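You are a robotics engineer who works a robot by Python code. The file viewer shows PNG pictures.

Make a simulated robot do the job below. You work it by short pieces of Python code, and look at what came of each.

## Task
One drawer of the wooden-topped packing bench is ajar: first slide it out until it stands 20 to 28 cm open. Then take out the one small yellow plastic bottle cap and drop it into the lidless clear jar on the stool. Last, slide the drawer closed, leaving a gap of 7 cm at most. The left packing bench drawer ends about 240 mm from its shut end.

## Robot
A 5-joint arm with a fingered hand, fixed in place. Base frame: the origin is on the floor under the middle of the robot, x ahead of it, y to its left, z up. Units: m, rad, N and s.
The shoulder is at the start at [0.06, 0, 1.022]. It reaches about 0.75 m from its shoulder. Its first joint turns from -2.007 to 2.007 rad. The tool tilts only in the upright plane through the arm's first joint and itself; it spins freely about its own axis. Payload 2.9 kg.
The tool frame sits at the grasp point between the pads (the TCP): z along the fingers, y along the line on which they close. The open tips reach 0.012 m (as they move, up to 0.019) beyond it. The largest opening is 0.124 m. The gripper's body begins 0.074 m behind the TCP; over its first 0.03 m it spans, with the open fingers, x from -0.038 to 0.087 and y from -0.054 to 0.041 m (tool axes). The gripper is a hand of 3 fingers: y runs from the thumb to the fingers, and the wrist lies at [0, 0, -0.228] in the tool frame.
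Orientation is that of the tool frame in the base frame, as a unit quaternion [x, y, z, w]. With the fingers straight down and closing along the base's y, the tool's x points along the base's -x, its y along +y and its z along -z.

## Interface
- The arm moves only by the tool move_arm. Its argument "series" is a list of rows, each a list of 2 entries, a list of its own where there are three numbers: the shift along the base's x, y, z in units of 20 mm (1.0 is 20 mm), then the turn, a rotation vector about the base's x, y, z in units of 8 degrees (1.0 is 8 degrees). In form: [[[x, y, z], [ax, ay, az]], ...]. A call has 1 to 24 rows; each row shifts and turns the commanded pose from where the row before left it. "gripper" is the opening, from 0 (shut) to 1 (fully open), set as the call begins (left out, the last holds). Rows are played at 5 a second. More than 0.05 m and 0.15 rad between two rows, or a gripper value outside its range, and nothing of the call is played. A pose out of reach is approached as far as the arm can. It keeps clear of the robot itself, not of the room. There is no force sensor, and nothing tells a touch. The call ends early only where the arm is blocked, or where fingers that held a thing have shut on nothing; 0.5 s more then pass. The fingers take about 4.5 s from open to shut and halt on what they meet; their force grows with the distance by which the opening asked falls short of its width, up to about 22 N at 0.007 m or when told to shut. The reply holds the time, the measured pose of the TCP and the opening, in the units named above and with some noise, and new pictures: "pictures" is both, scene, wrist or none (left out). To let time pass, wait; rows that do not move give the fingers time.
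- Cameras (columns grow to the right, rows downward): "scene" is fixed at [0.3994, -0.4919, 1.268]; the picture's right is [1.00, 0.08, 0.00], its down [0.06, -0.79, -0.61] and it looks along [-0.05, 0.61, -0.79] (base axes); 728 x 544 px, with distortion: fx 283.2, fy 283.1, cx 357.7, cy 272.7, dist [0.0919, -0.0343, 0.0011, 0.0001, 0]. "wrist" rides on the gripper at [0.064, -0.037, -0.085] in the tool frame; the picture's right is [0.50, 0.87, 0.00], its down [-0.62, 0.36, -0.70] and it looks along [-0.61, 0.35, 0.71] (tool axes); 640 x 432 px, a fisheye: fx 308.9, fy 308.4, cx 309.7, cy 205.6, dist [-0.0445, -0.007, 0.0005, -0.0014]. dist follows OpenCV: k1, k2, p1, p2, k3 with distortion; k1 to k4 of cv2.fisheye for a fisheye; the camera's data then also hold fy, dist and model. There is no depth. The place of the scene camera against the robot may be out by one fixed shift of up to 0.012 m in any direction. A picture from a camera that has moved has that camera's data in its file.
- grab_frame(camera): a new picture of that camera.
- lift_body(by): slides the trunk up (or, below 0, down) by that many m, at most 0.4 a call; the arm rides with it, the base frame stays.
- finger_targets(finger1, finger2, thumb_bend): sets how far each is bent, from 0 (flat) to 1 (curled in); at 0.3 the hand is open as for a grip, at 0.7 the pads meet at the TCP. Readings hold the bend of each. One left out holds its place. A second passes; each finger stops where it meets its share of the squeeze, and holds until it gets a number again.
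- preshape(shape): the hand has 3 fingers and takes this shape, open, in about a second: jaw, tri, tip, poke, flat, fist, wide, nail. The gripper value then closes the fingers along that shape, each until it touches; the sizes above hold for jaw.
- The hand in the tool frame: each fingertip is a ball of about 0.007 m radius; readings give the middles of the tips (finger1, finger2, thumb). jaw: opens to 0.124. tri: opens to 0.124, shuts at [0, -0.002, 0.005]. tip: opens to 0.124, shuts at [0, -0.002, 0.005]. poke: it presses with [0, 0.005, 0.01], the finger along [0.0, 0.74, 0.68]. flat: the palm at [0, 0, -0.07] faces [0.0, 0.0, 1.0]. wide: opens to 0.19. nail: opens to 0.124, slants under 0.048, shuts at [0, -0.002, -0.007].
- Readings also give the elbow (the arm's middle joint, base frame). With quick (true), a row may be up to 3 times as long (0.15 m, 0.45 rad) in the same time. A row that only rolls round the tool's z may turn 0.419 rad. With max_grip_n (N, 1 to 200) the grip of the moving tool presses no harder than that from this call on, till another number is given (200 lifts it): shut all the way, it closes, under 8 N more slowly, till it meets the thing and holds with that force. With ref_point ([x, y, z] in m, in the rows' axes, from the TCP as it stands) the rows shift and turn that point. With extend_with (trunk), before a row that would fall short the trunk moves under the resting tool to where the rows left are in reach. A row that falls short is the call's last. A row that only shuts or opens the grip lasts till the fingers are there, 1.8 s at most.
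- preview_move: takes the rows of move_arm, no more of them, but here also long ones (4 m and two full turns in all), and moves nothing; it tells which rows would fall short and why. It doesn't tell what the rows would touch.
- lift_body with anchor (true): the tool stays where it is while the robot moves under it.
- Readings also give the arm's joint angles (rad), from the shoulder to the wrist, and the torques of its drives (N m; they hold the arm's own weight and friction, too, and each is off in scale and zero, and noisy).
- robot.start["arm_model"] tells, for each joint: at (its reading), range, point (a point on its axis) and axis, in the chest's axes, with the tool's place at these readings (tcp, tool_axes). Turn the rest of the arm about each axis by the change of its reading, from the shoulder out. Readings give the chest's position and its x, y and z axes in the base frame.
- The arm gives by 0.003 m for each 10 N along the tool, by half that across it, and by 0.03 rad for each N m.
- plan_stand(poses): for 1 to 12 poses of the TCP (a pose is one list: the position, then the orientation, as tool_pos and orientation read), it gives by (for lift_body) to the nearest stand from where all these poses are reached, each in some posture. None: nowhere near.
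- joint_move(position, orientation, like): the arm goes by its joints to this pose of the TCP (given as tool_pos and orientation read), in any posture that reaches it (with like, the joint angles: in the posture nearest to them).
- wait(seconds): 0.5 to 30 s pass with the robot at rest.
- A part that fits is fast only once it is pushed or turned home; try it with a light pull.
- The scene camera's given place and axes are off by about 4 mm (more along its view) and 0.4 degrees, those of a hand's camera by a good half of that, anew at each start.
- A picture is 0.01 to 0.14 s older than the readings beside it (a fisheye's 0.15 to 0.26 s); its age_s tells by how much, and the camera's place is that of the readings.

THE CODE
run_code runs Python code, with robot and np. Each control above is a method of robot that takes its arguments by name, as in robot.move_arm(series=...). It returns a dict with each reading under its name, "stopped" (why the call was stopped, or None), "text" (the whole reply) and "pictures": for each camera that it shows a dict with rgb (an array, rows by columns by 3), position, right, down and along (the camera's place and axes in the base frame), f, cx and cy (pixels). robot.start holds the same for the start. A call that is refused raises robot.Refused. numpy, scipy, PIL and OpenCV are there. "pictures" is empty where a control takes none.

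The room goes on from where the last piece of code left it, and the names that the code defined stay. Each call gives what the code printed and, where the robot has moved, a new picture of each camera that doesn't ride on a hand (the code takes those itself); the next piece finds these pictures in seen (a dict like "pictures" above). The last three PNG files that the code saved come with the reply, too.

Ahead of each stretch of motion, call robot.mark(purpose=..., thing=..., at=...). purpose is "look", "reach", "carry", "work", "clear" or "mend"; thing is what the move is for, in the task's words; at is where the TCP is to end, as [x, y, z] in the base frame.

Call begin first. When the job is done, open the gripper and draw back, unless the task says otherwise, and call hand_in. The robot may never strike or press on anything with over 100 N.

Request:
begin()

```text
The code runs in /workdir/runs/start0.
t: 0.0
tool_pos: [0.3065, 0.1697, 0.9696]
orientation: [0.001, 1.0, -0.001, 0.001]
finger_gap: 0.1241
shape: jaw
bend: [0.3, 0.3, 0.3]
fingertips: [[0.059, 0.0338, 0.0054], [-0.0589, 0.0341, 0.0051], [-0.0001, -0.0693, 0.006]]
joint angles: [-0.599, 0.216, 0.0, 1.976, 0.0, 0.949, -0.97]
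joint torques: [0.13, -6.68, 0.22, -2.92, 0.0, 0.02, -0.06]
elbow: [0.1418, 0.0548, 1.3021]
trunk travel left (down, up): [-0.563, 0.427]
chest position: [0.0003, 0.0, 1.0214]
chest axes: [[1.0, 0.0, 0.0], [0.0, 1.0, -0.0017], [0.0, 0.0017, 1.0]]
at 0 s; pictures: scene
```

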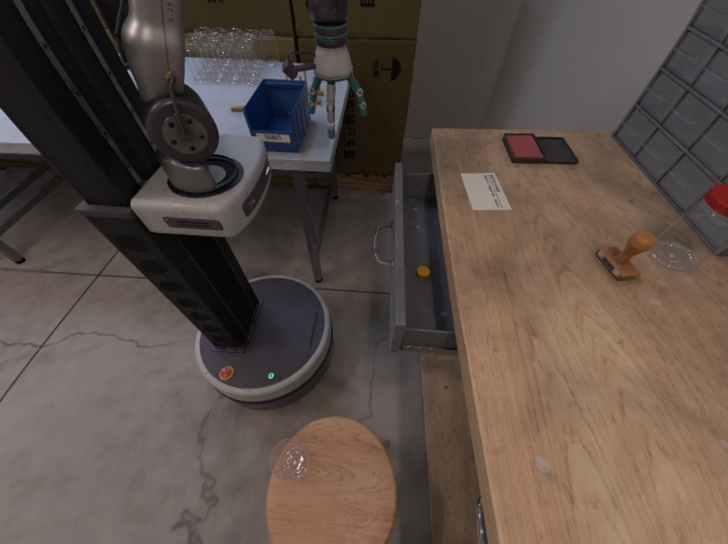

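```python
import cv2, json
from PIL import Image
s=robot.start
print({k:v for k,v in s.items() if k not in('pictures','text')})
for c,p in s['pictures'].items(): print(c,{k:v for k,v in p.items() if k!='rgb'})
a=robot.grab_frame(camera='scene'); b=robot.grab_frame(camera='wrist')
print(a.keys()); 
S0=a['pictures']['scene']; W0=b['pictures']['wrist']
print({k:v for k,v in W0.items() if k!='rgb'})
Image.fromarray(S0['rgb']).resize((1456,1088),Image.LANCZOS).save('s0.png')
Image.fromarray(W0['rgb']).resize((1280,864),Image.LANCZOS).save('w0.png')
```

```text
{'stopped': None, 't': 0.0, 'tool_pos': [0.3065, 0.1697, 0.9696], 'orientation': [0.001, 1.0, -0.001, 0.001], 'finger_gap': 0.1241, 'shape': 'jaw', 'bend': [0.3, 0.3, 0.3], 'fingertips': [[0.059, 0.0338, 0.0054], [-0.0589, 0.0341, 0.0051], [-0.0001, -0.0693, 0.006]], 'joint angles': [-0.599, 0.216, 0.0, 1.976, 0.0, 0.949, -0.97], 'joint torques': [0.13, -6.68, 0.22, -2.92, 0.0, 0.02, -0.06], 'elbow': [0.1418, 0.0548, 1.3021], 'trunk travel left (down, up)': [-0.563, 0.427], 'chest position': [0.0003, 0.0, 1.0214], 'chest axes': [[1.0, 0.0, 0.0], [0.0, 1.0, -0.0017], [0.0, 0.0017, 1.0]], 'arm_model': {'at': [-0.59952, 0.21712, 0.0, 1.97554, 0.0, 0.94876, -0.97128], 'range': [[-1.95477, 1.95477], [-0.31416, 2.70526], [0.0, 0.0], [0.03491, 2.56563], [0.0, 0.0], [-2.00713, 2.00713], [-3.00197, 3.00197]], 'point': [[0.06, -0.0015, -0.0999], [0.06, -0.0017, 0.0001], [0.0757, 0.0089, 0.0862], [0.1388, 0.0517, 0.28], [0.2032, 0.0957, 0.2647], [0.3065, 0.1664, 0.1752], [0.3065, 0.1666, 0.1052]], 'axis': [[0.0, 0.0017, -1.0], [-0.5642, 0.8256, 0.0014], [0.0, 0.0, 0.0], [-0.5642, 0.8256, 0.0014], [0.0, 0.0, 0.0], [-0.5642, 0.8256, 0.0014], [0.0003, 0.0018, -1.0]], 'slides': [False, False, False, False, False, False, False], 'tcp':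 [0.3065, 0.1668, -0.0529], 'tool_axes': [[-1.0, 0.0001, -0.0003], [0.0001, 1.0, 0.0018], [0.0003, 0.0018, -1.0]]}}
scene {'position': array([ 0.3994, -0.4919,  1.268 ]), 'right': array([0.9971, 0.0764, 0.    ]), 'down': array([ 0.0603, -0.7873, -0.6136]), 'along': array([-0.0469,  0.6118, -0.7896]), 'f': 283.2, 'cx': 357.7, 'cy': 272.7, 'fy': 283.1, 'dist': array([ 0.0919, -0.0343,  0.0011,  0.0001,  0.    ]), 'model': 'radial', 'age_s': 0.058}
wrist {'position': array([0.2424, 0.1332, 1.0533]), 'right': array([-0.4983,  0.867 , -0.0019]), 'down': array([0.6179, 0.3568, 0.7006]), 'along': array([ 0.6081,  0.348 , -0.7135]), 'f': 308.9, 'cx': 309.7, 'cy': 205.6, 'fy': 308.4, 'dist': array([-0.0445, -0.007 ,  0.0005, -0.0014]), 'model': 'fisheye', 'age_s': 0.198}
dict_keys(['stopped', 'text', 'taken', 'pictures'])
{'position': array([0.2424, 0.1332, 1.0533]), 'right': array([-0.4983,  0.867 , -0.0019]), 'down': array([0.6179, 0.3568, 0.7006]), 'along': array([ 0.6081,  0.348 , -0.7135]), 'f': 308.9, 'cx': 309.7, 'cy': 205.6, 'fy': 308.4, 'dist': array([-0.0445, -0.007 ,  0.0005, -0.0014]), 'model': 'fisheye', 'age_s': 0.198}
at 0 s; pictures: s0.png, w0.png
```

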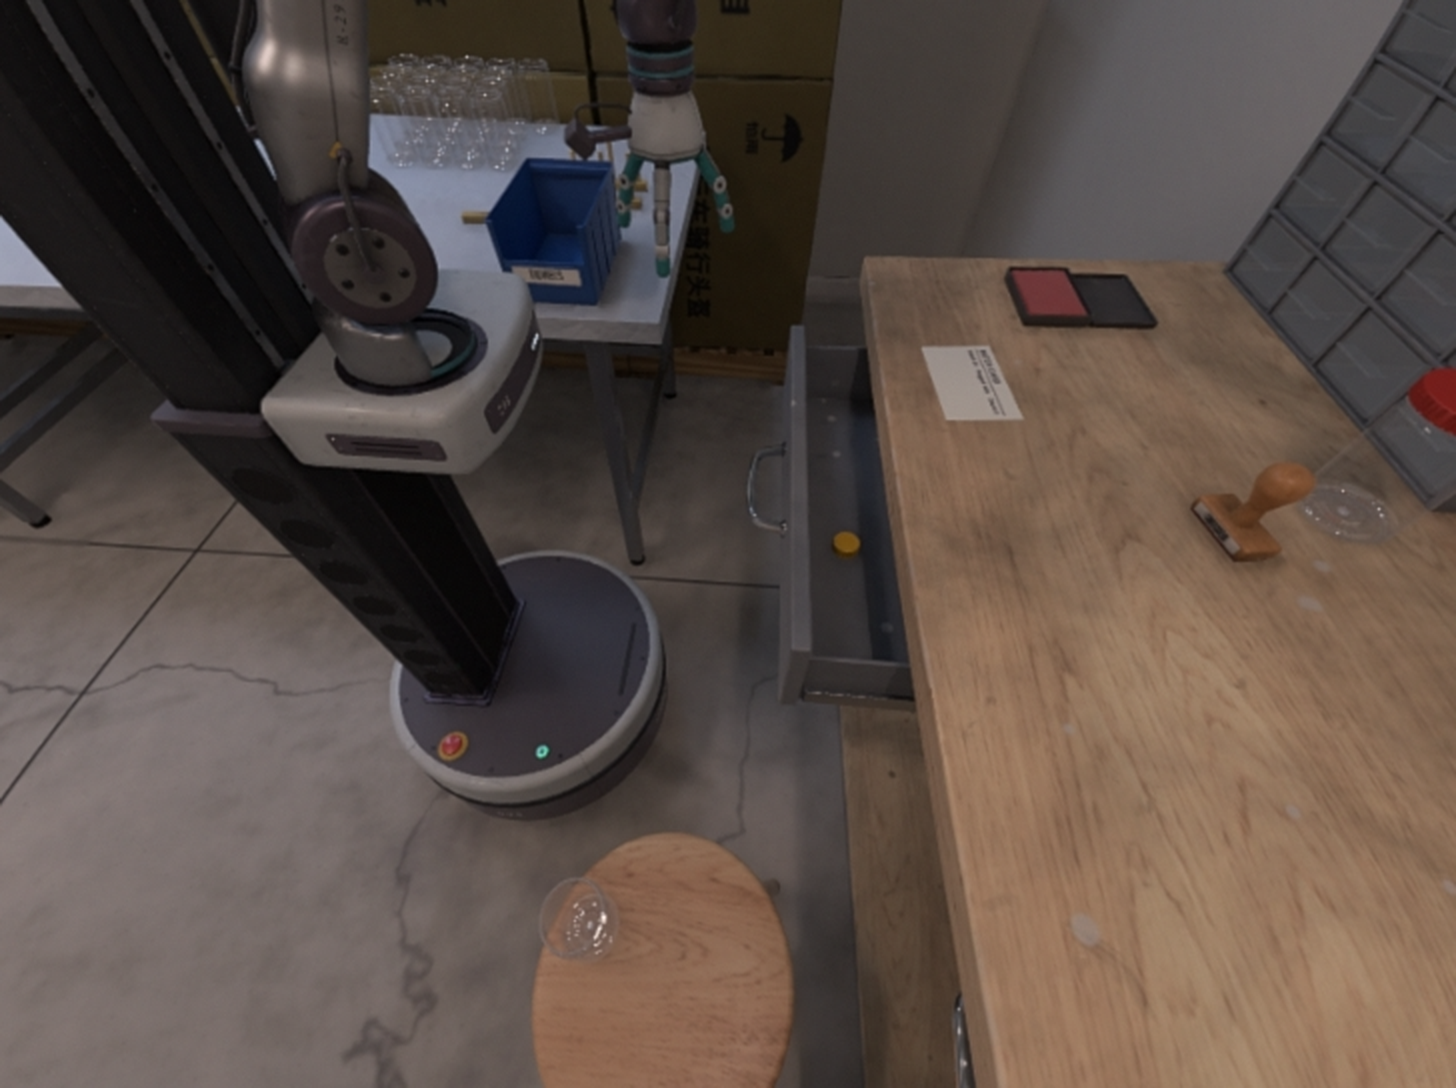

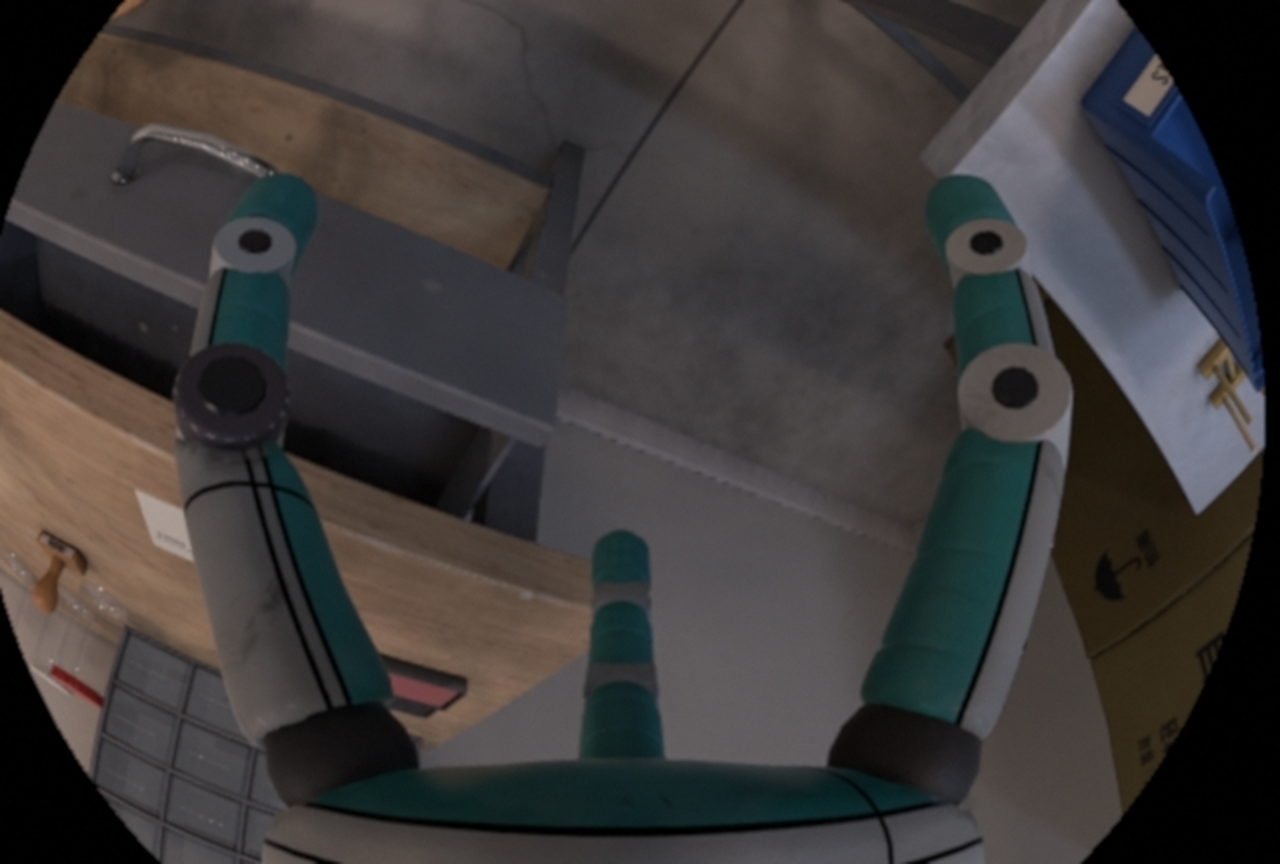

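```python
from scipy.spatial.transform import Rotation as Rot
from PIL import ImageDraw
def KD(p): return np.array([[p['f'],0,p['cx']],[0,p['fy'],p['cy']],[0,0,1.]]), np.array(p['dist'],float)
def Rc(p): return np.array([p['right'],p['down'],p['along']],float)
def ray(p,u,v):
    K,D=KD(p); pt=np.array([[[u,v]]],float)
    n=(cv2.fisheye.undistortPoints(pt,K,D) if p['model']=='fisheye' else cv2.undistortPointsIter(pt,K,D,None,None,(3,100,1e-9)))[0,0]
    d=Rc(p).T@np.array([n[0],n[1],1]); return np.array(p['position'],float), d/np.linalg.norm(d)
def proj(p,X):
    K,D=KD(p); X=np.atleast_2d(np.array(X,float)); Xc=(X-p['position'])@Rc(p).T
    f=cv2.fisheye.projectPoints if p['model']=='fisheye' else cv2.projectPoints
    return f(Xc.reshape(-1,1,3),np.zeros(3),np.zeros(3),K,D)[0].reshape(-1,2)
def onz(p,u,v,z):
    o,d=ray(p,u,v); return o+d*(z-o[2])/d[2]
def tri(*obs):
    A=np.zeros((3,3));b=np.zeros(3);rs=[ray(*o) for o in obs]
    for o,d in rs:
        M=np.eye(3)-np.outer(d,d);A+=M;b+=M@o
    X=np.linalg.solve(A,b); return X.round(4),[round(float(np.linalg.norm(np.cross(X-o,d))),4) for o,d in rs]
def avg(cam,n=6):
    ps=[robot.grab_frame(camera=cam)['pictures'][cam] for _ in range(n)]
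    p=dict(ps[-1]); p['rgb']=np.mean([q['rgb'].astype(float) for q in ps],0).round().astype(np.uint8); return p
def crop(p,box,name,sc=None,gam=0.75,step=20,pts=None):
    x0,y0,x1,y1=box
    sc=sc or int(min(1300/(x1-x0),1100/(y1-y0)))
    im=(255*(p['rgb'][y0:y1,x0:x1]/255.)**gam).astype(np.uint8)
    im=Image.fromarray(im).resize(((x1-x0)*sc,(y1-y0)*sc),Image.BICUBIC); d=ImageDraw.Draw(im)
    for x in range(-(-x0//step)*step,x1,step):
        X=(x-x0+.5)*sc; d.line([X,0,X,10],fill='yellow'); d.text((X+2,10),str(x),fill='yellow')
        for y in range(-(-y0//step)*step,y1,step):
            Y=(y-y0+.5)*sc; d.ellipse([X-1,Y-1,X+1,Y+1],fill='cyan')
    for y in range(-(-y0//step)*step,y1,step):
        Y=(y-y0+.5)*sc; d.line([0,Y,10,Y],fill='yellow'); d.text((12,Y-5),str(y),fill='yellow')
    if pts is not None:
        for u,v in pts:
            X=(u-x0+.5)*sc;Y=(v-y0+.5)*sc; d.ellipse([X-2,Y-2,X+2,Y+2],fill='red')
    im.save(name); return sc
S0=avg('scene');W0=avg('wrist')
print(crop(S0,(350,120,490,370),'a.png',sc=5), crop(W0,(0,20,320,320),'b.png',sc=4), crop(S0,(250,400,410,544),'c.png',sc=7))
```

```text
5 4 7
at 0 s; pictures: a.png, b.png, c.png
```

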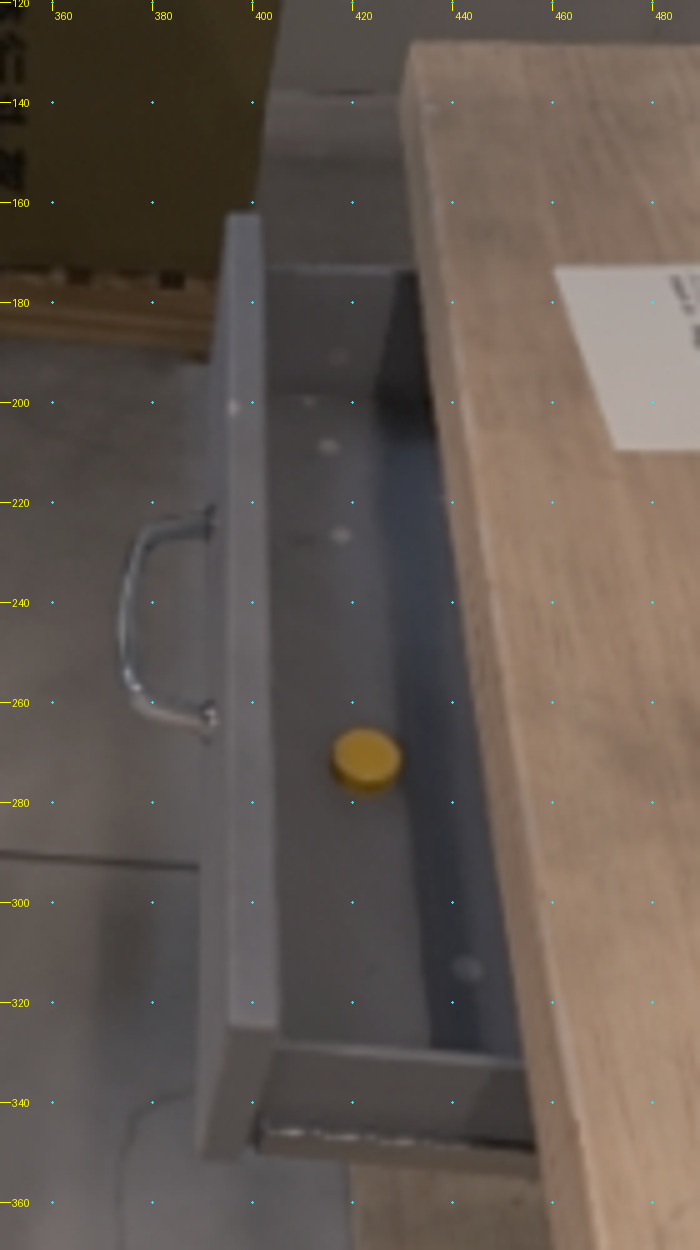

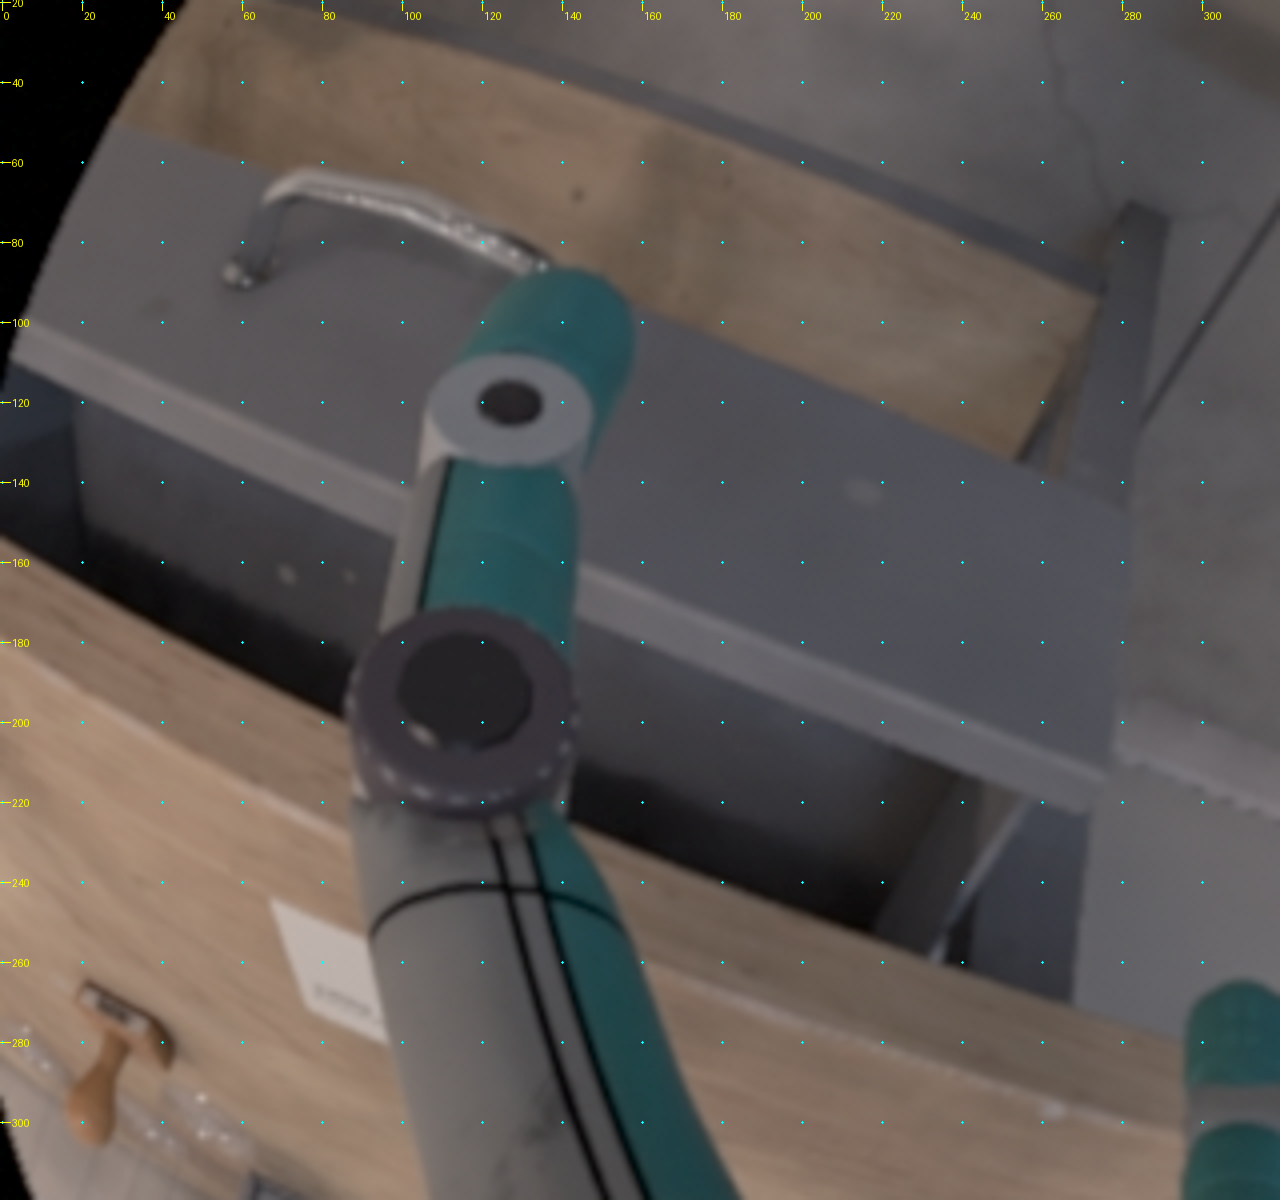

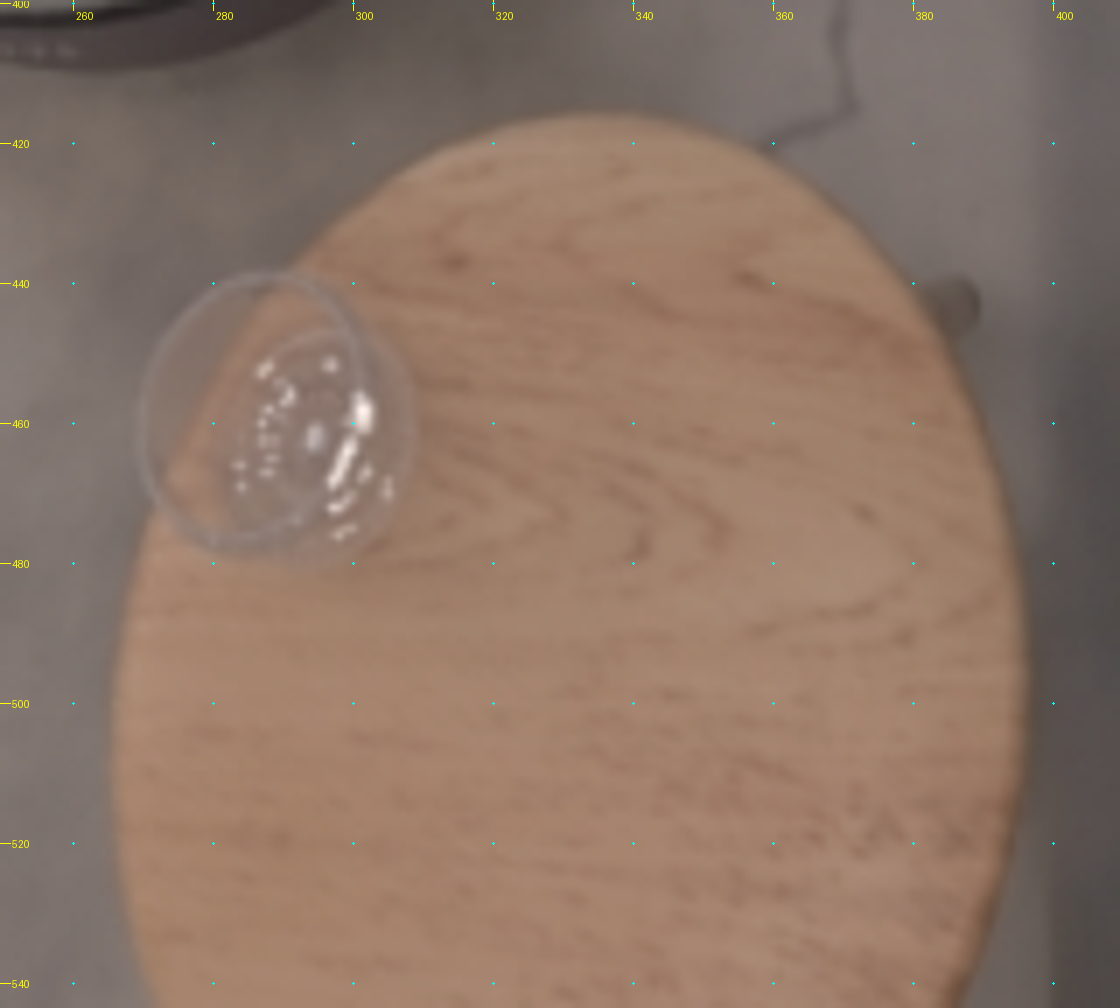

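```python
for n,a,b in [('front top far outer',(395,162.3),(276.5,214)),('inner',(401.3,162.5),(272,223)),('handle foot',(391.5,264),(61,87.5)),('front spot',(396,201),(215,142)),('bench spot',(435.5,141),(263,297)),('paper',(472.5,209.5),(67,244)),('handle corner',(377.5,260),(72,65))]:
    print(n,tri((S0,*a),(W0,*b)))
def tips(r):
    R=Rot.from_quat(r['orientation']); return np.array(r['tool_pos'])+R.apply(r['fingertips'])
T=tips(s); print(T,proj(S0,T),proj(W0,T))
crop(S0,(270,40,390,150),'a.png',pts=proj(S0,list(T)+[W0['position']]))
crop(W0,(0,0,640,432),'b.png',pts=proj(W0,T),step=40)
crop(S0,(420,440,540,544),'c.png')
```

```text
front top far outer (array([0.4446, 0.2119, 0.8468]), [0.0001, 0.0001])
inner (array([0.4612, 0.2146, 0.8448]), [0.0005, 0.0005])
handle foot (array([ 0.4453, -0.0864,  0.7854]), [0.0023, 0.0023])
front spot (array([0.4498, 0.1321, 0.7799]), [0.0059, 0.0059])
bench spot (array([0.5424, 0.2437, 0.8865]), [0.0027, 0.0027])
paper (array([ 0.5972, -0.0138,  0.884 ]), [0.0, 0.0])
handle corner (array([ 0.4138, -0.0743,  0.7815]), [0.0017, 0.0017])
[[0.24757869 0.20360694 0.96401437]
 [0.36547822 0.20367197 0.96454981]
 [0.30647325 0.10038807 0.96373869]] [[315.31475397 113.10768467]
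 [366.10381402 114.89024699]
 [335.18835959 137.34035931]] [[476.89327236 108.14175874]
 [309.58465143 278.00799879]
 [139.33741573 107.10808422]]
at 0 s; pictures: a.png, b.png, c.png
```

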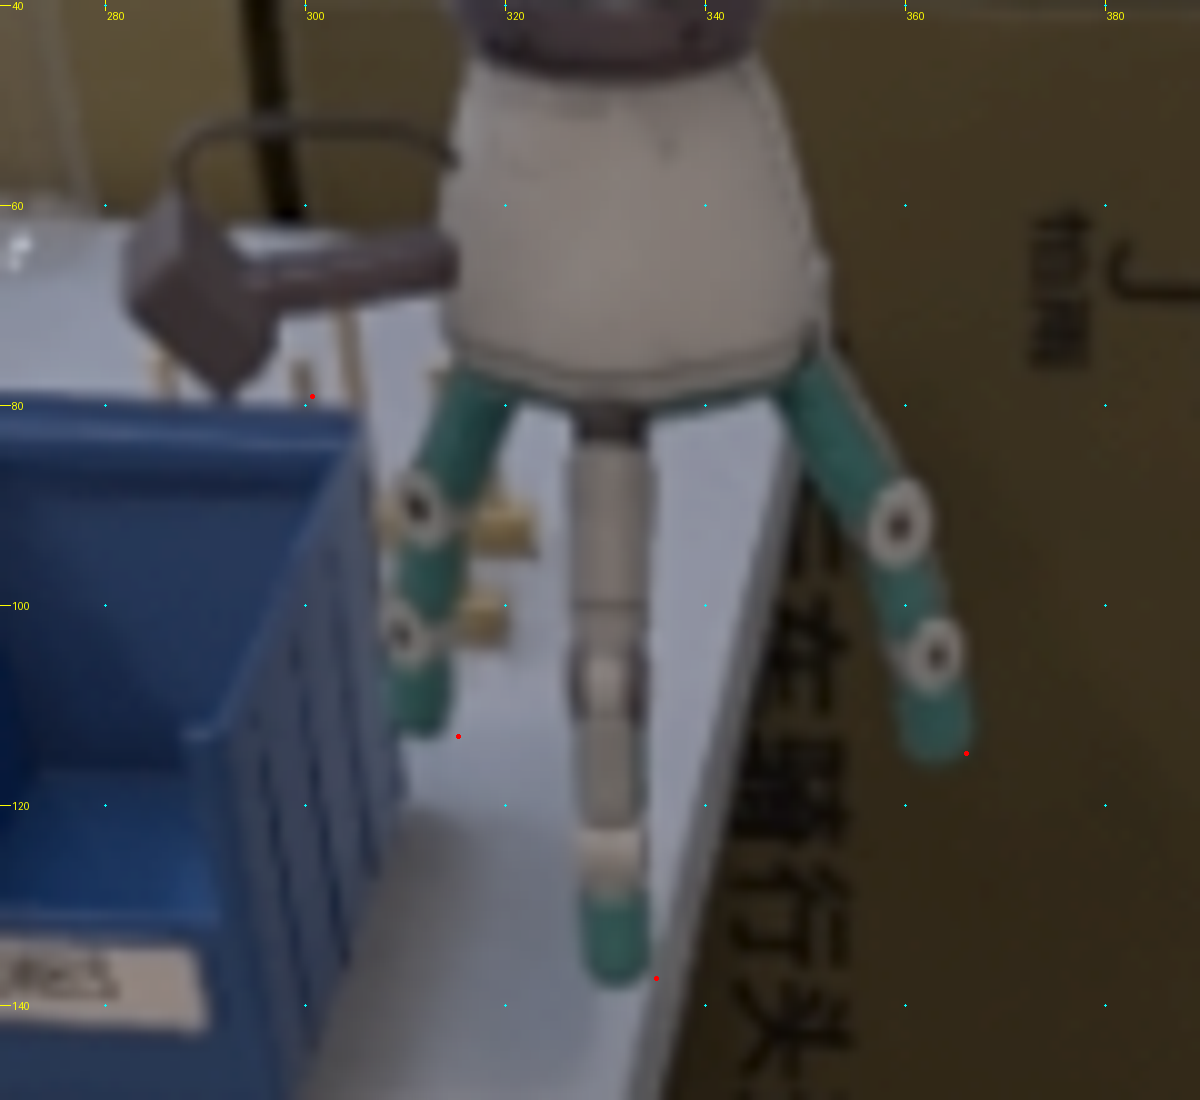

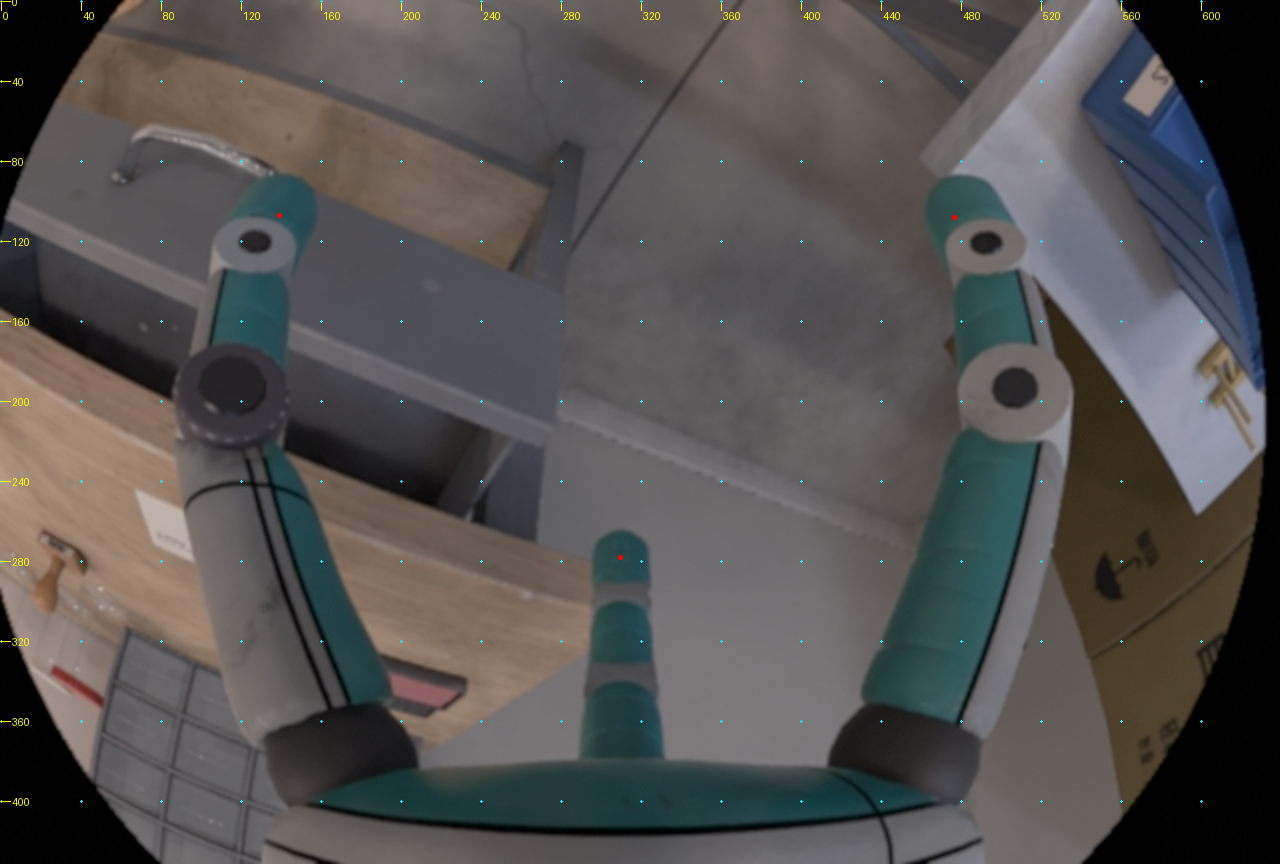

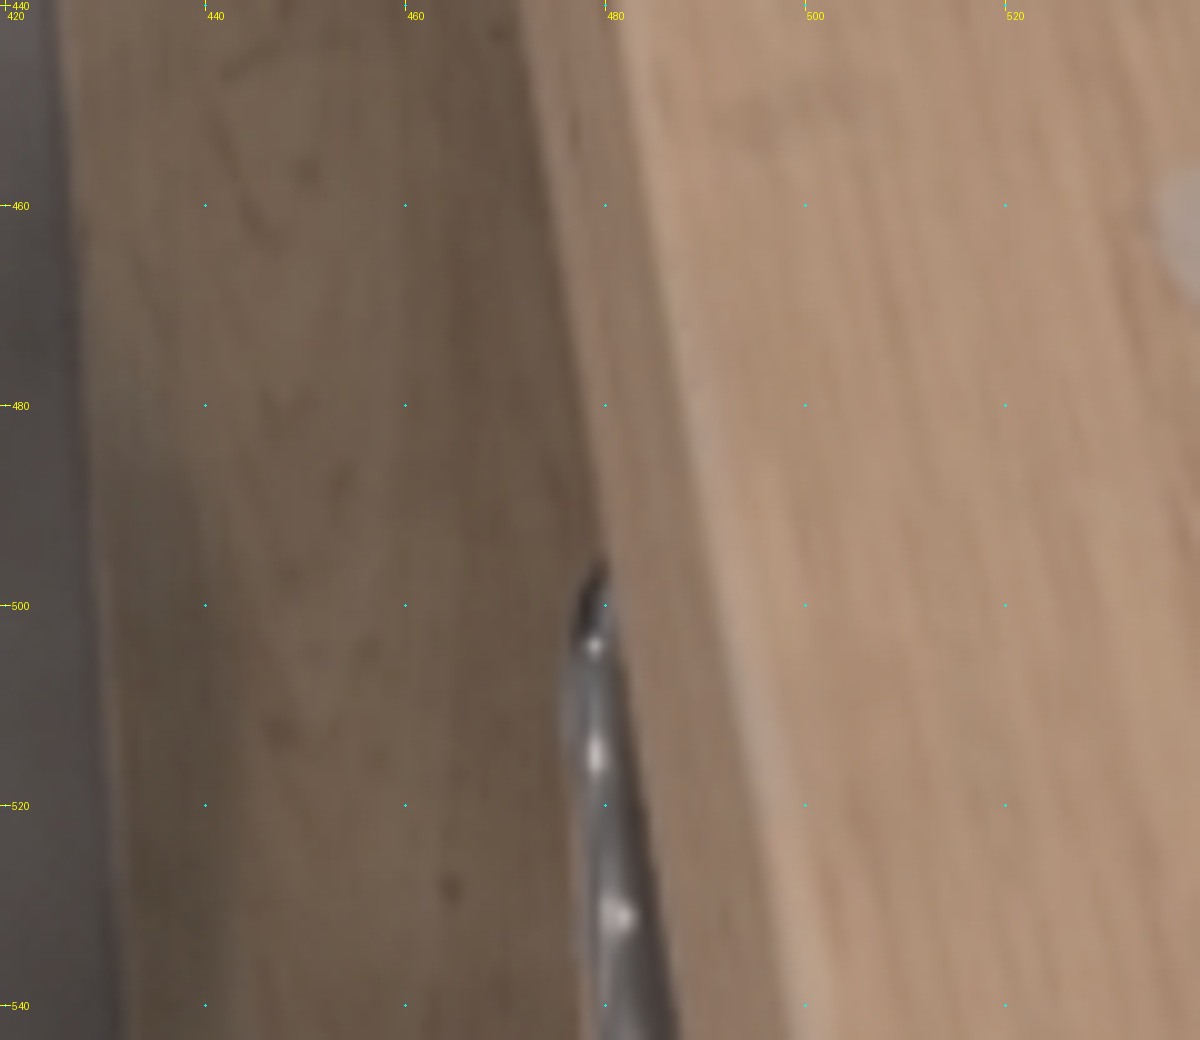

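```python
from scipy.optimize import least_squares
P0=np.array([0.3994,-0.4919,1.268])
obsT=np.array([(311.3,110.2),(363.0,112.5),(331.0,134.8)])
pairs=[('front top far outer',(395,162.3),(276.5,214)),('inner',(401.3,162.5),(272,223)),('handle foot',(391.5,264),(61,87.5)),('bench spot',(435.5,141),(263,297)),('paper',(472.5,209.5),(67,244))]
def res(d):
    p=dict(S0);p['position']=P0+d
    r=list((proj(p,T)-obsT).ravel()/0.7)+list(d/0.008)
    return r
d=least_squares(res,np.zeros(3)).x;print(d)
DS=d
def fix(p):
    p=dict(p);p['position']=P0+DS;return p
S0=fix(S0)
for n,a,b in pairs: print(n,tri((S0,*a),(W0,*b)))
zt=0.845
for uv in [(395,162.3),(401.3,162.5),(395.5,324.3),(405,324.5)]: print('top',onz(S0,*uv,zt))
for uv in [(276.5,214),(200,183),(100,143),(8,99.5)]: print('topW',onz(W0,*uv,zt))
for uv in [(391.5,264),(391.5,224),(377.5,260),(374.5,245),(378.5,227),(479,530)]: print('handle',onz(S0,*uv,0.782))
for uv in [(432,128),(447,230),(465,345),(494,510)]: print('bench edge',onz(S0,*uv,0.884))
for z in (0.73,0.74,0.75): print('cap',onz(S0,422.8,270.7,z), onz(S0,429.5,270.7,z)-onz(S0,416,270.7,z))
def onx(p,u,v,x):
    o,d=ray(p,u,v); return o+d*(x-o[0])/d[0]
def ony(p,u,v,y):
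    o,d=ray(p,u,v); return o+d*(y-o[1])/d[1]
print(onx(W0,282,147,0.452))
for z in (0.45,0.5,0.55,0.6,0.65): print('jar',z,onz(S0,285.5,458,z),onz(S0,294.5,463,z),onz(S0,396,498,z)-onz(S0,265.5,505,z))
```

```text
[ 0.0077844   0.0016563  -0.00586816]
front top far outer (array([0.4522, 0.2149, 0.8396]), [0.0006, 0.0006])
inner (array([0.4689, 0.2175, 0.8379]), [0.0009, 0.0009])
handle foot (array([ 0.4506, -0.0888,  0.7823]), [0.0003, 0.0003])
bench spot (array([0.5506, 0.2465, 0.8809]), [0.0018, 0.0018])
paper (array([ 0.6032, -0.0162,  0.8813]), [0.0001, 0.0001])
top [0.45200343 0.2068887  0.845     ]
top [0.46843198 0.20697206 0.845     ]
top [ 0.45184754 -0.26835326  0.845     ]
top [ 0.46718265 -0.26745092  0.845     ]
topW [0.44610625 0.21246738 0.845     ]
topW [0.44524772 0.13216072 0.845     ]
topW [0.44717368 0.02044557 0.845     ]
topW [ 0.44411703 -0.13911575  0.845     ]
handle [ 0.45084694 -0.08840035  0.782     ]
handle [0.45021434 0.04003478 0.782     ]
handle [ 0.41982876 -0.07918788  0.782     ]
handle [ 0.41132691 -0.03401053  0.782     ]
handle [0.41860811 0.02702086 0.782     ]
handle [ 0.55628438 -0.50245936  0.782     ]
bench edge [0.54670503 0.31132434 0.884     ]
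bench edge [ 0.54550708 -0.08210497  0.884     ]
bench edge [ 0.54321502 -0.31274805  0.884     ]
bench edge [ 0.54220133 -0.48382199  0.884     ]
cap [ 0.52969823 -0.06002545  0.73      ] [0.0317626  0.00244244 0.        ]
cap [ 0.52739591 -0.06811026  0.74      ] [0.03116571 0.00239654 0.        ]
cap [ 0.52509359 -0.07619507  0.75      ] [0.03056881 0.00235064 0.        ]
[0.452      0.21167185 0.72025285]
jar 0.45 [ 0.23177268 -0.42391946  0.45      ] [ 0.25496647 -0.43189998  0.45      ] [0.28065075 0.03157182 0.        ]
jar 0.5 [ 0.24257214 -0.42800281  0.5       ] [ 0.26433797 -0.43549199  0.5       ] [0.26337211 0.02962806 0.        ]
jar 0.55 [ 0.2533716  -0.43208615  0.55      ] [ 0.27370947 -0.439084    0.55      ] [0.24609346 0.02768429 0.        ]
jar 0.6 [ 0.26417106 -0.43616949  0.6       ] [ 0.28308098 -0.44267601  0.6       ] [0.22881482 0.02574053 0.        ]
jar 0.65 [ 0.27497052 -0.44025283  0.65      ] [ 0.29245248 -0.44626802  0.65      ] [0.21153617 0.02379677 0.        ]
at 0 s; pictures: none, as the robot has not moved
```

```python
R0=Rot.from_quat(s['orientation']);p0=np.array(s['tool_pos'])
def totool(X): return R0.inv().apply(X-p0).round(4)
for uv in [(127,120),(106,121),(147,121),(116,192),(88,195),(143,195),(170,375)]:
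    print(uv,totool(onx(W0,*uv,p0[0]-0.008)))
print('leg',onz(W0,282,70,0),onz(W0,291.5,74,0))
for uv in [(268,268),(242,255)]: print(ony(W0,*uv,0.214),onx(W0,*uv,0.598))
def ori(pos,tilt,spin=0):
    az=np.arctan2(pos[1],pos[0]-0.06)
    B=Rot.from_matrix(np.array([[0,1,0],[1,0,0],[0,0,-1.]]).T)
    return Rot.from_euler('z',az)*Rot.from_euler('y',-np.radians(tilt))*B*Rot.from_euler('z',np.radians(spin))
def ori_bar(pos,tilt):
    sp=min(np.arange(-20,20,0.1),key=lambda a:-ori(pos,tilt,a).apply([1,0,0])[1]); return ori(pos,tilt,sp)
for t in (10,15,20):
    ps=[[0.411,-0.025,0.778],[0.33,-0.025,0.778]]
    print(t,robot.plan_stand(poses=[p+list(ori_bar(p,t).as_quat()) for p in ps])['text'])
crop(S0,(365,210,405,275),'a.png',step=10);crop(W0,(40,50,160,110),'b.png',step=10);crop(W0,(200,50,320,290),'c.png',step=10,gam=0.6)
```

```text
(127, 120) [ 0.0078 -0.0655 -0.0134]
(106, 121) [ 0.0078 -0.071  -0.0174]
(147, 121) [ 0.0079 -0.0598 -0.0103]
(116, 192) [ 0.0078 -0.0553 -0.0392]
(88, 195) [ 0.0078 -0.0613 -0.0433]
(143, 195) [ 0.0078 -0.0489 -0.0369]
(170, 375) [ 0.0078 -0.0324 -0.074 ]
leg [0.60627568 0.22720738 0.        ] [0.60417423 0.26434415 0.        ]
[0.45764512 0.214      0.90133391] [0.598      0.26668726 0.80224138]
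[0.55685428 0.214      0.82477378] [0.598      0.22457252 0.79487158]
10 by: 0.0
15 by: -0.1
20 by: 0.1
at 0 s; pictures: scene, a.png, b.png, c.png
```

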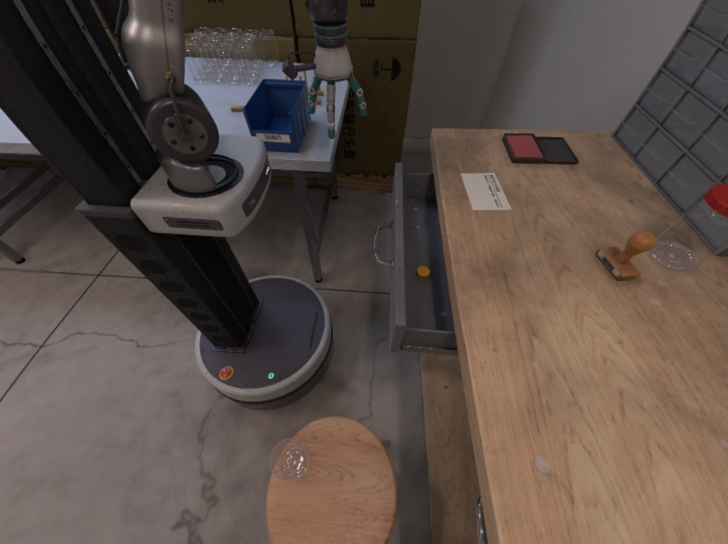

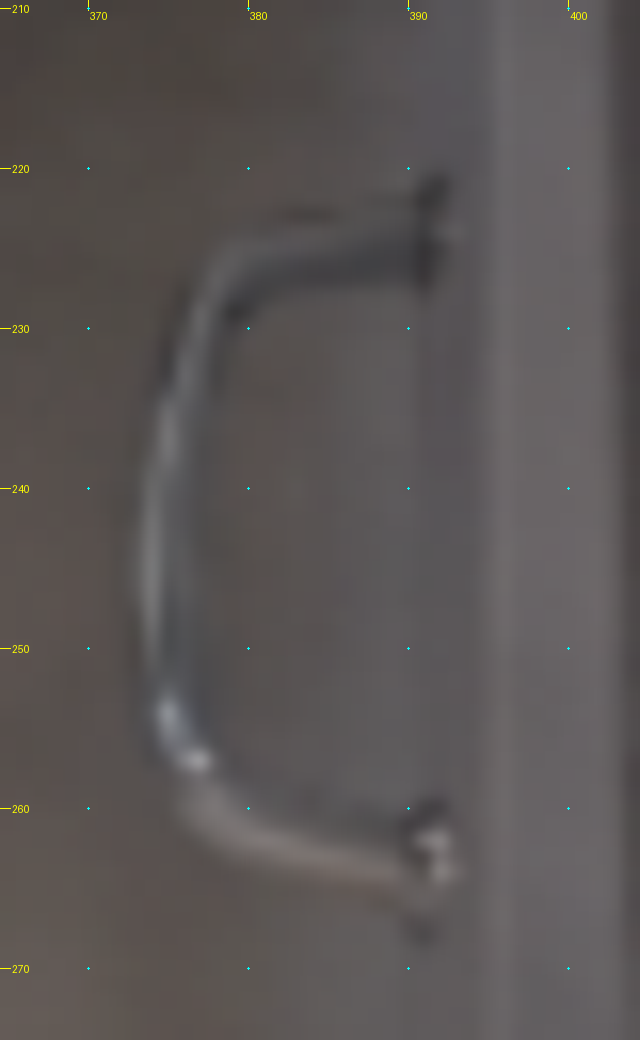

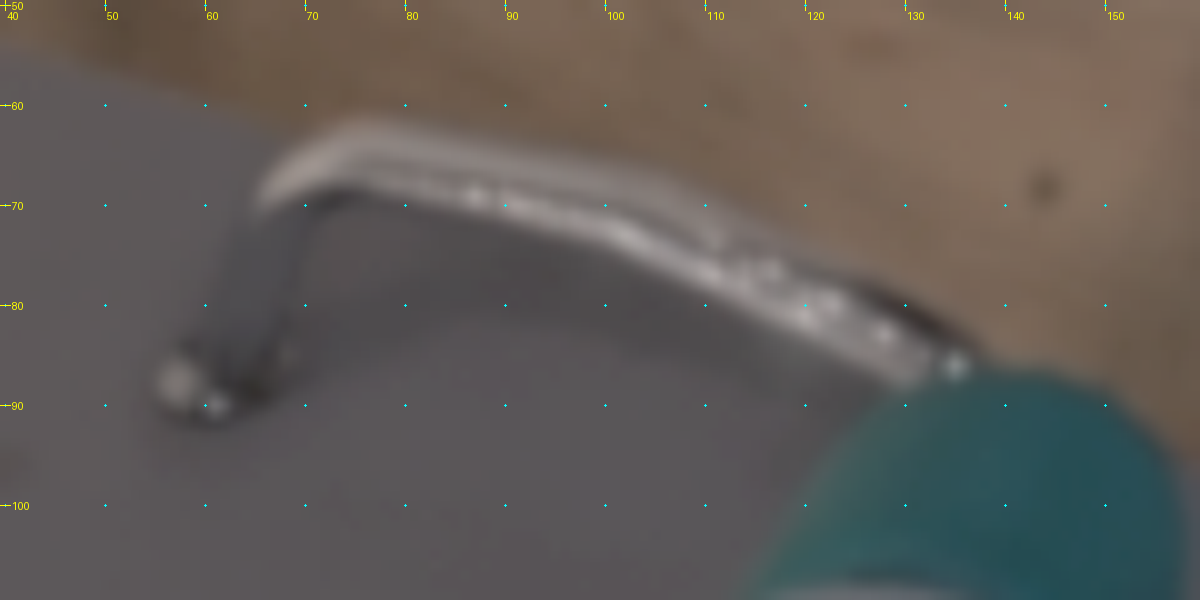

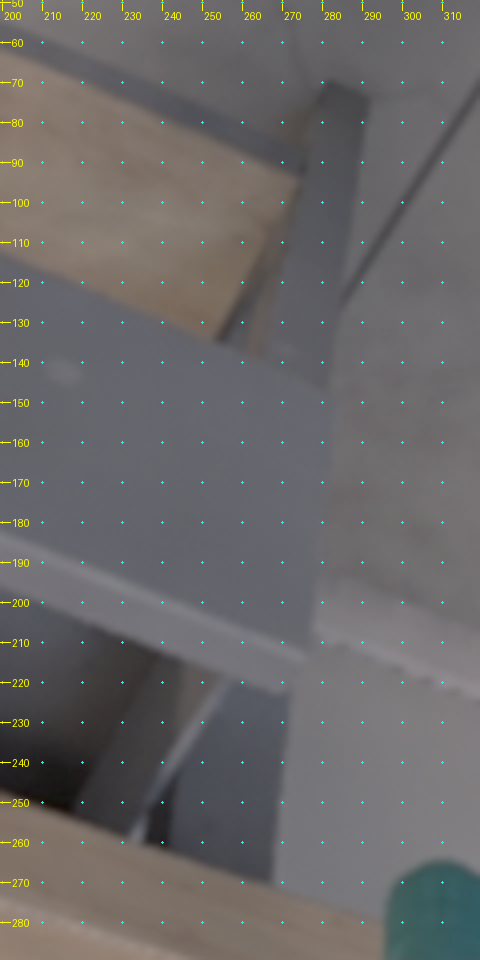

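```python
B0=Rot.from_matrix(np.array([[0,1,0],[1,0,0],[0,0,-1.]]).T)
def ori2(pos,tilt,yaw):
    # tilt in the arm's plane; yaw = heading of tool y in the base (deg)
    az=np.arctan2(pos[1],pos[0]-0.06)
    return Rot.from_euler('z',az)*Rot.from_euler('y',-np.radians(tilt))*Rot.from_euler('z',np.radians(yaw)-az)*B0
cur=dict(q=np.array([0.3065,0.1697,0.9696,0,90.]))
from scipy.interpolate import PchipInterpolator
def path(ways,n,ease=0.25):
    Q=np.array([cur['q']]+[list(w) for w in ways],float)
    dd=np.diff(Q,axis=0); L=np.maximum(np.linalg.norm(dd[:,:3],axis=1)/0.05,np.radians(np.linalg.norm(dd[:,3:],axis=1))/0.15)
    u=np.r_[0,np.cumsum(L)];u/=u[-1]; f=PchipInterpolator(u,Q)
    t=(np.arange(n)+.5)/n; v=np.minimum(1,np.minimum(t,1-t)/ease+0.1); ss=np.cumsum(v)/v.sum()
    return f(ss)
def rows_of(Qs,q0=None):
    q0=cur['q'] if q0 is None else q0; rows=[]
    for q in Qs:
        dR=(ori2(q[:3],*q[3:])*ori2(q0[:3],*q0[3:]).inv()).as_rotvec()
        rows.append([((q[:3]-q0[:3])/0.02).tolist(),(np.degrees(dR)/8).tolist()]); q0=q
    return rows
def lim(rows): a=np.array(rows);return np.linalg.norm(a[:,0],axis=1).max()*0.02,np.radians(np.linalg.norm(a[:,1],axis=1).max()*8)
def go(Qs,pictures='none',**k):
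    r=robot.move_arm(series=rows_of(Qs),pictures=pictures,**k); cur['q']=np.array(Qs[-1]);cur['r']=r
    print(r['text']); print('stopped',r['stopped'],'err',np.round(np.array(r['tool_pos'])-cur['q'][:3],4),np.degrees((Rot.from_quat(r['orientation'])*ori2(cur['q'][:3],*cur['q'][3:]).inv()).as_rotvec()).round(1)); return r
Qs=path([[0.405,-0.025,0.83,10,0]],15)
rows=rows_of(Qs);print(lim(rows))
pv=robot.preview_move(series=rows_of(list(Qs)+[np.array([0.4165,-0.025,0.772,10,0]),np.array([0.338,-0.025,0.772,10,0])]));print(pv['text'])
```

```text
(np.float64(0.021586148465058727), np.float64(0.13169123829311474))
every row is in reach
fingertips at the last pose, as now bent (base frame): [[0.372, 0.034, 0.771], [0.372, -0.084, 0.773], [0.271, -0.025, 0.754]]
at 0 s; pictures: scene
```

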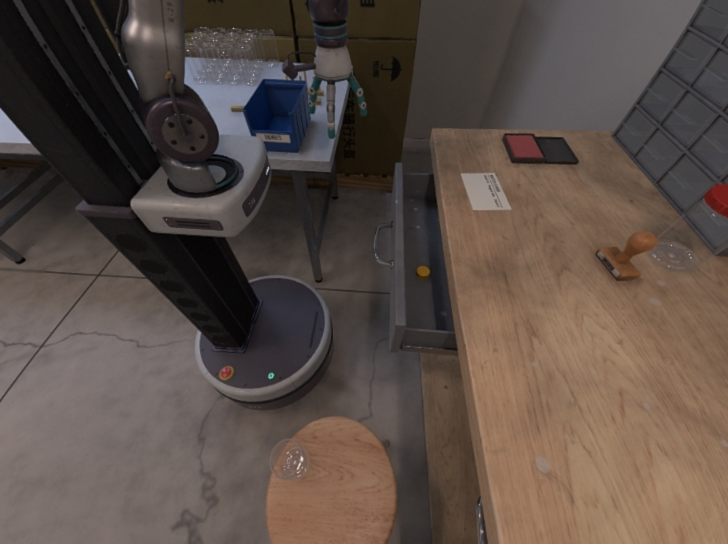

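```python
robot.mark(purpose='reach',thing='drawer handle',at=[0.4165,-0.025,0.772])
r=go(Qs,gripper=0.42)
W1=avg('wrist');S1=fix(avg('scene'));r1=r
H=np.array([[0.4506,-0.0888,0.782],[0.4506,0.040,0.782],[0.4198,-0.079,0.782],[0.412,-0.025,0.782],[0.4186,0.027,0.782]])
crop(W1,(0,0,640,432),'a.png',step=40,pts=proj(W1,H))
crop(S1,(320,130,460,300),'b.png',pts=proj(S1,tips(r)))
```

```text
t: 4.0
tool_pos: [0.4043, -0.0246, 0.8299]
orientation: [0.704, 0.705, 0.057, 0.067]
finger_gap: 0.0517
shape: jaw
bend: [0.53, 0.53, 0.53]
fingertips: [[0.0279, 0.0161, 0.0045], [-0.0282, 0.0168, 0.0051], [0.0003, -0.033, 0.0055]]
joint angles: [0.075, 0.574, 0.0, 2.169, 0.0, 0.222, -0.075]
joint torques: [0.26, -9.49, 0.27, -1.66, 0.0, -0.06, -0.1]
elbow: [0.2484, -0.0161, 1.25]
joints allow a turn about the tool's z of: [2.967, -2.793]
trunk travel left (down, up): [-0.563, 0.427]
chest position: [0.0001, 0.0015, 1.0215]
chest axes: [[1.0, 0.0, -0.0005], [0.0, 1.0, -0.001], [0.0005, 0.001, 1.0]]
stopped None err [-0.0007  0.0004 -0.0001] [-0.1 -0.1  0.1]
at 4 s; pictures: scene, a.png, b.png
```

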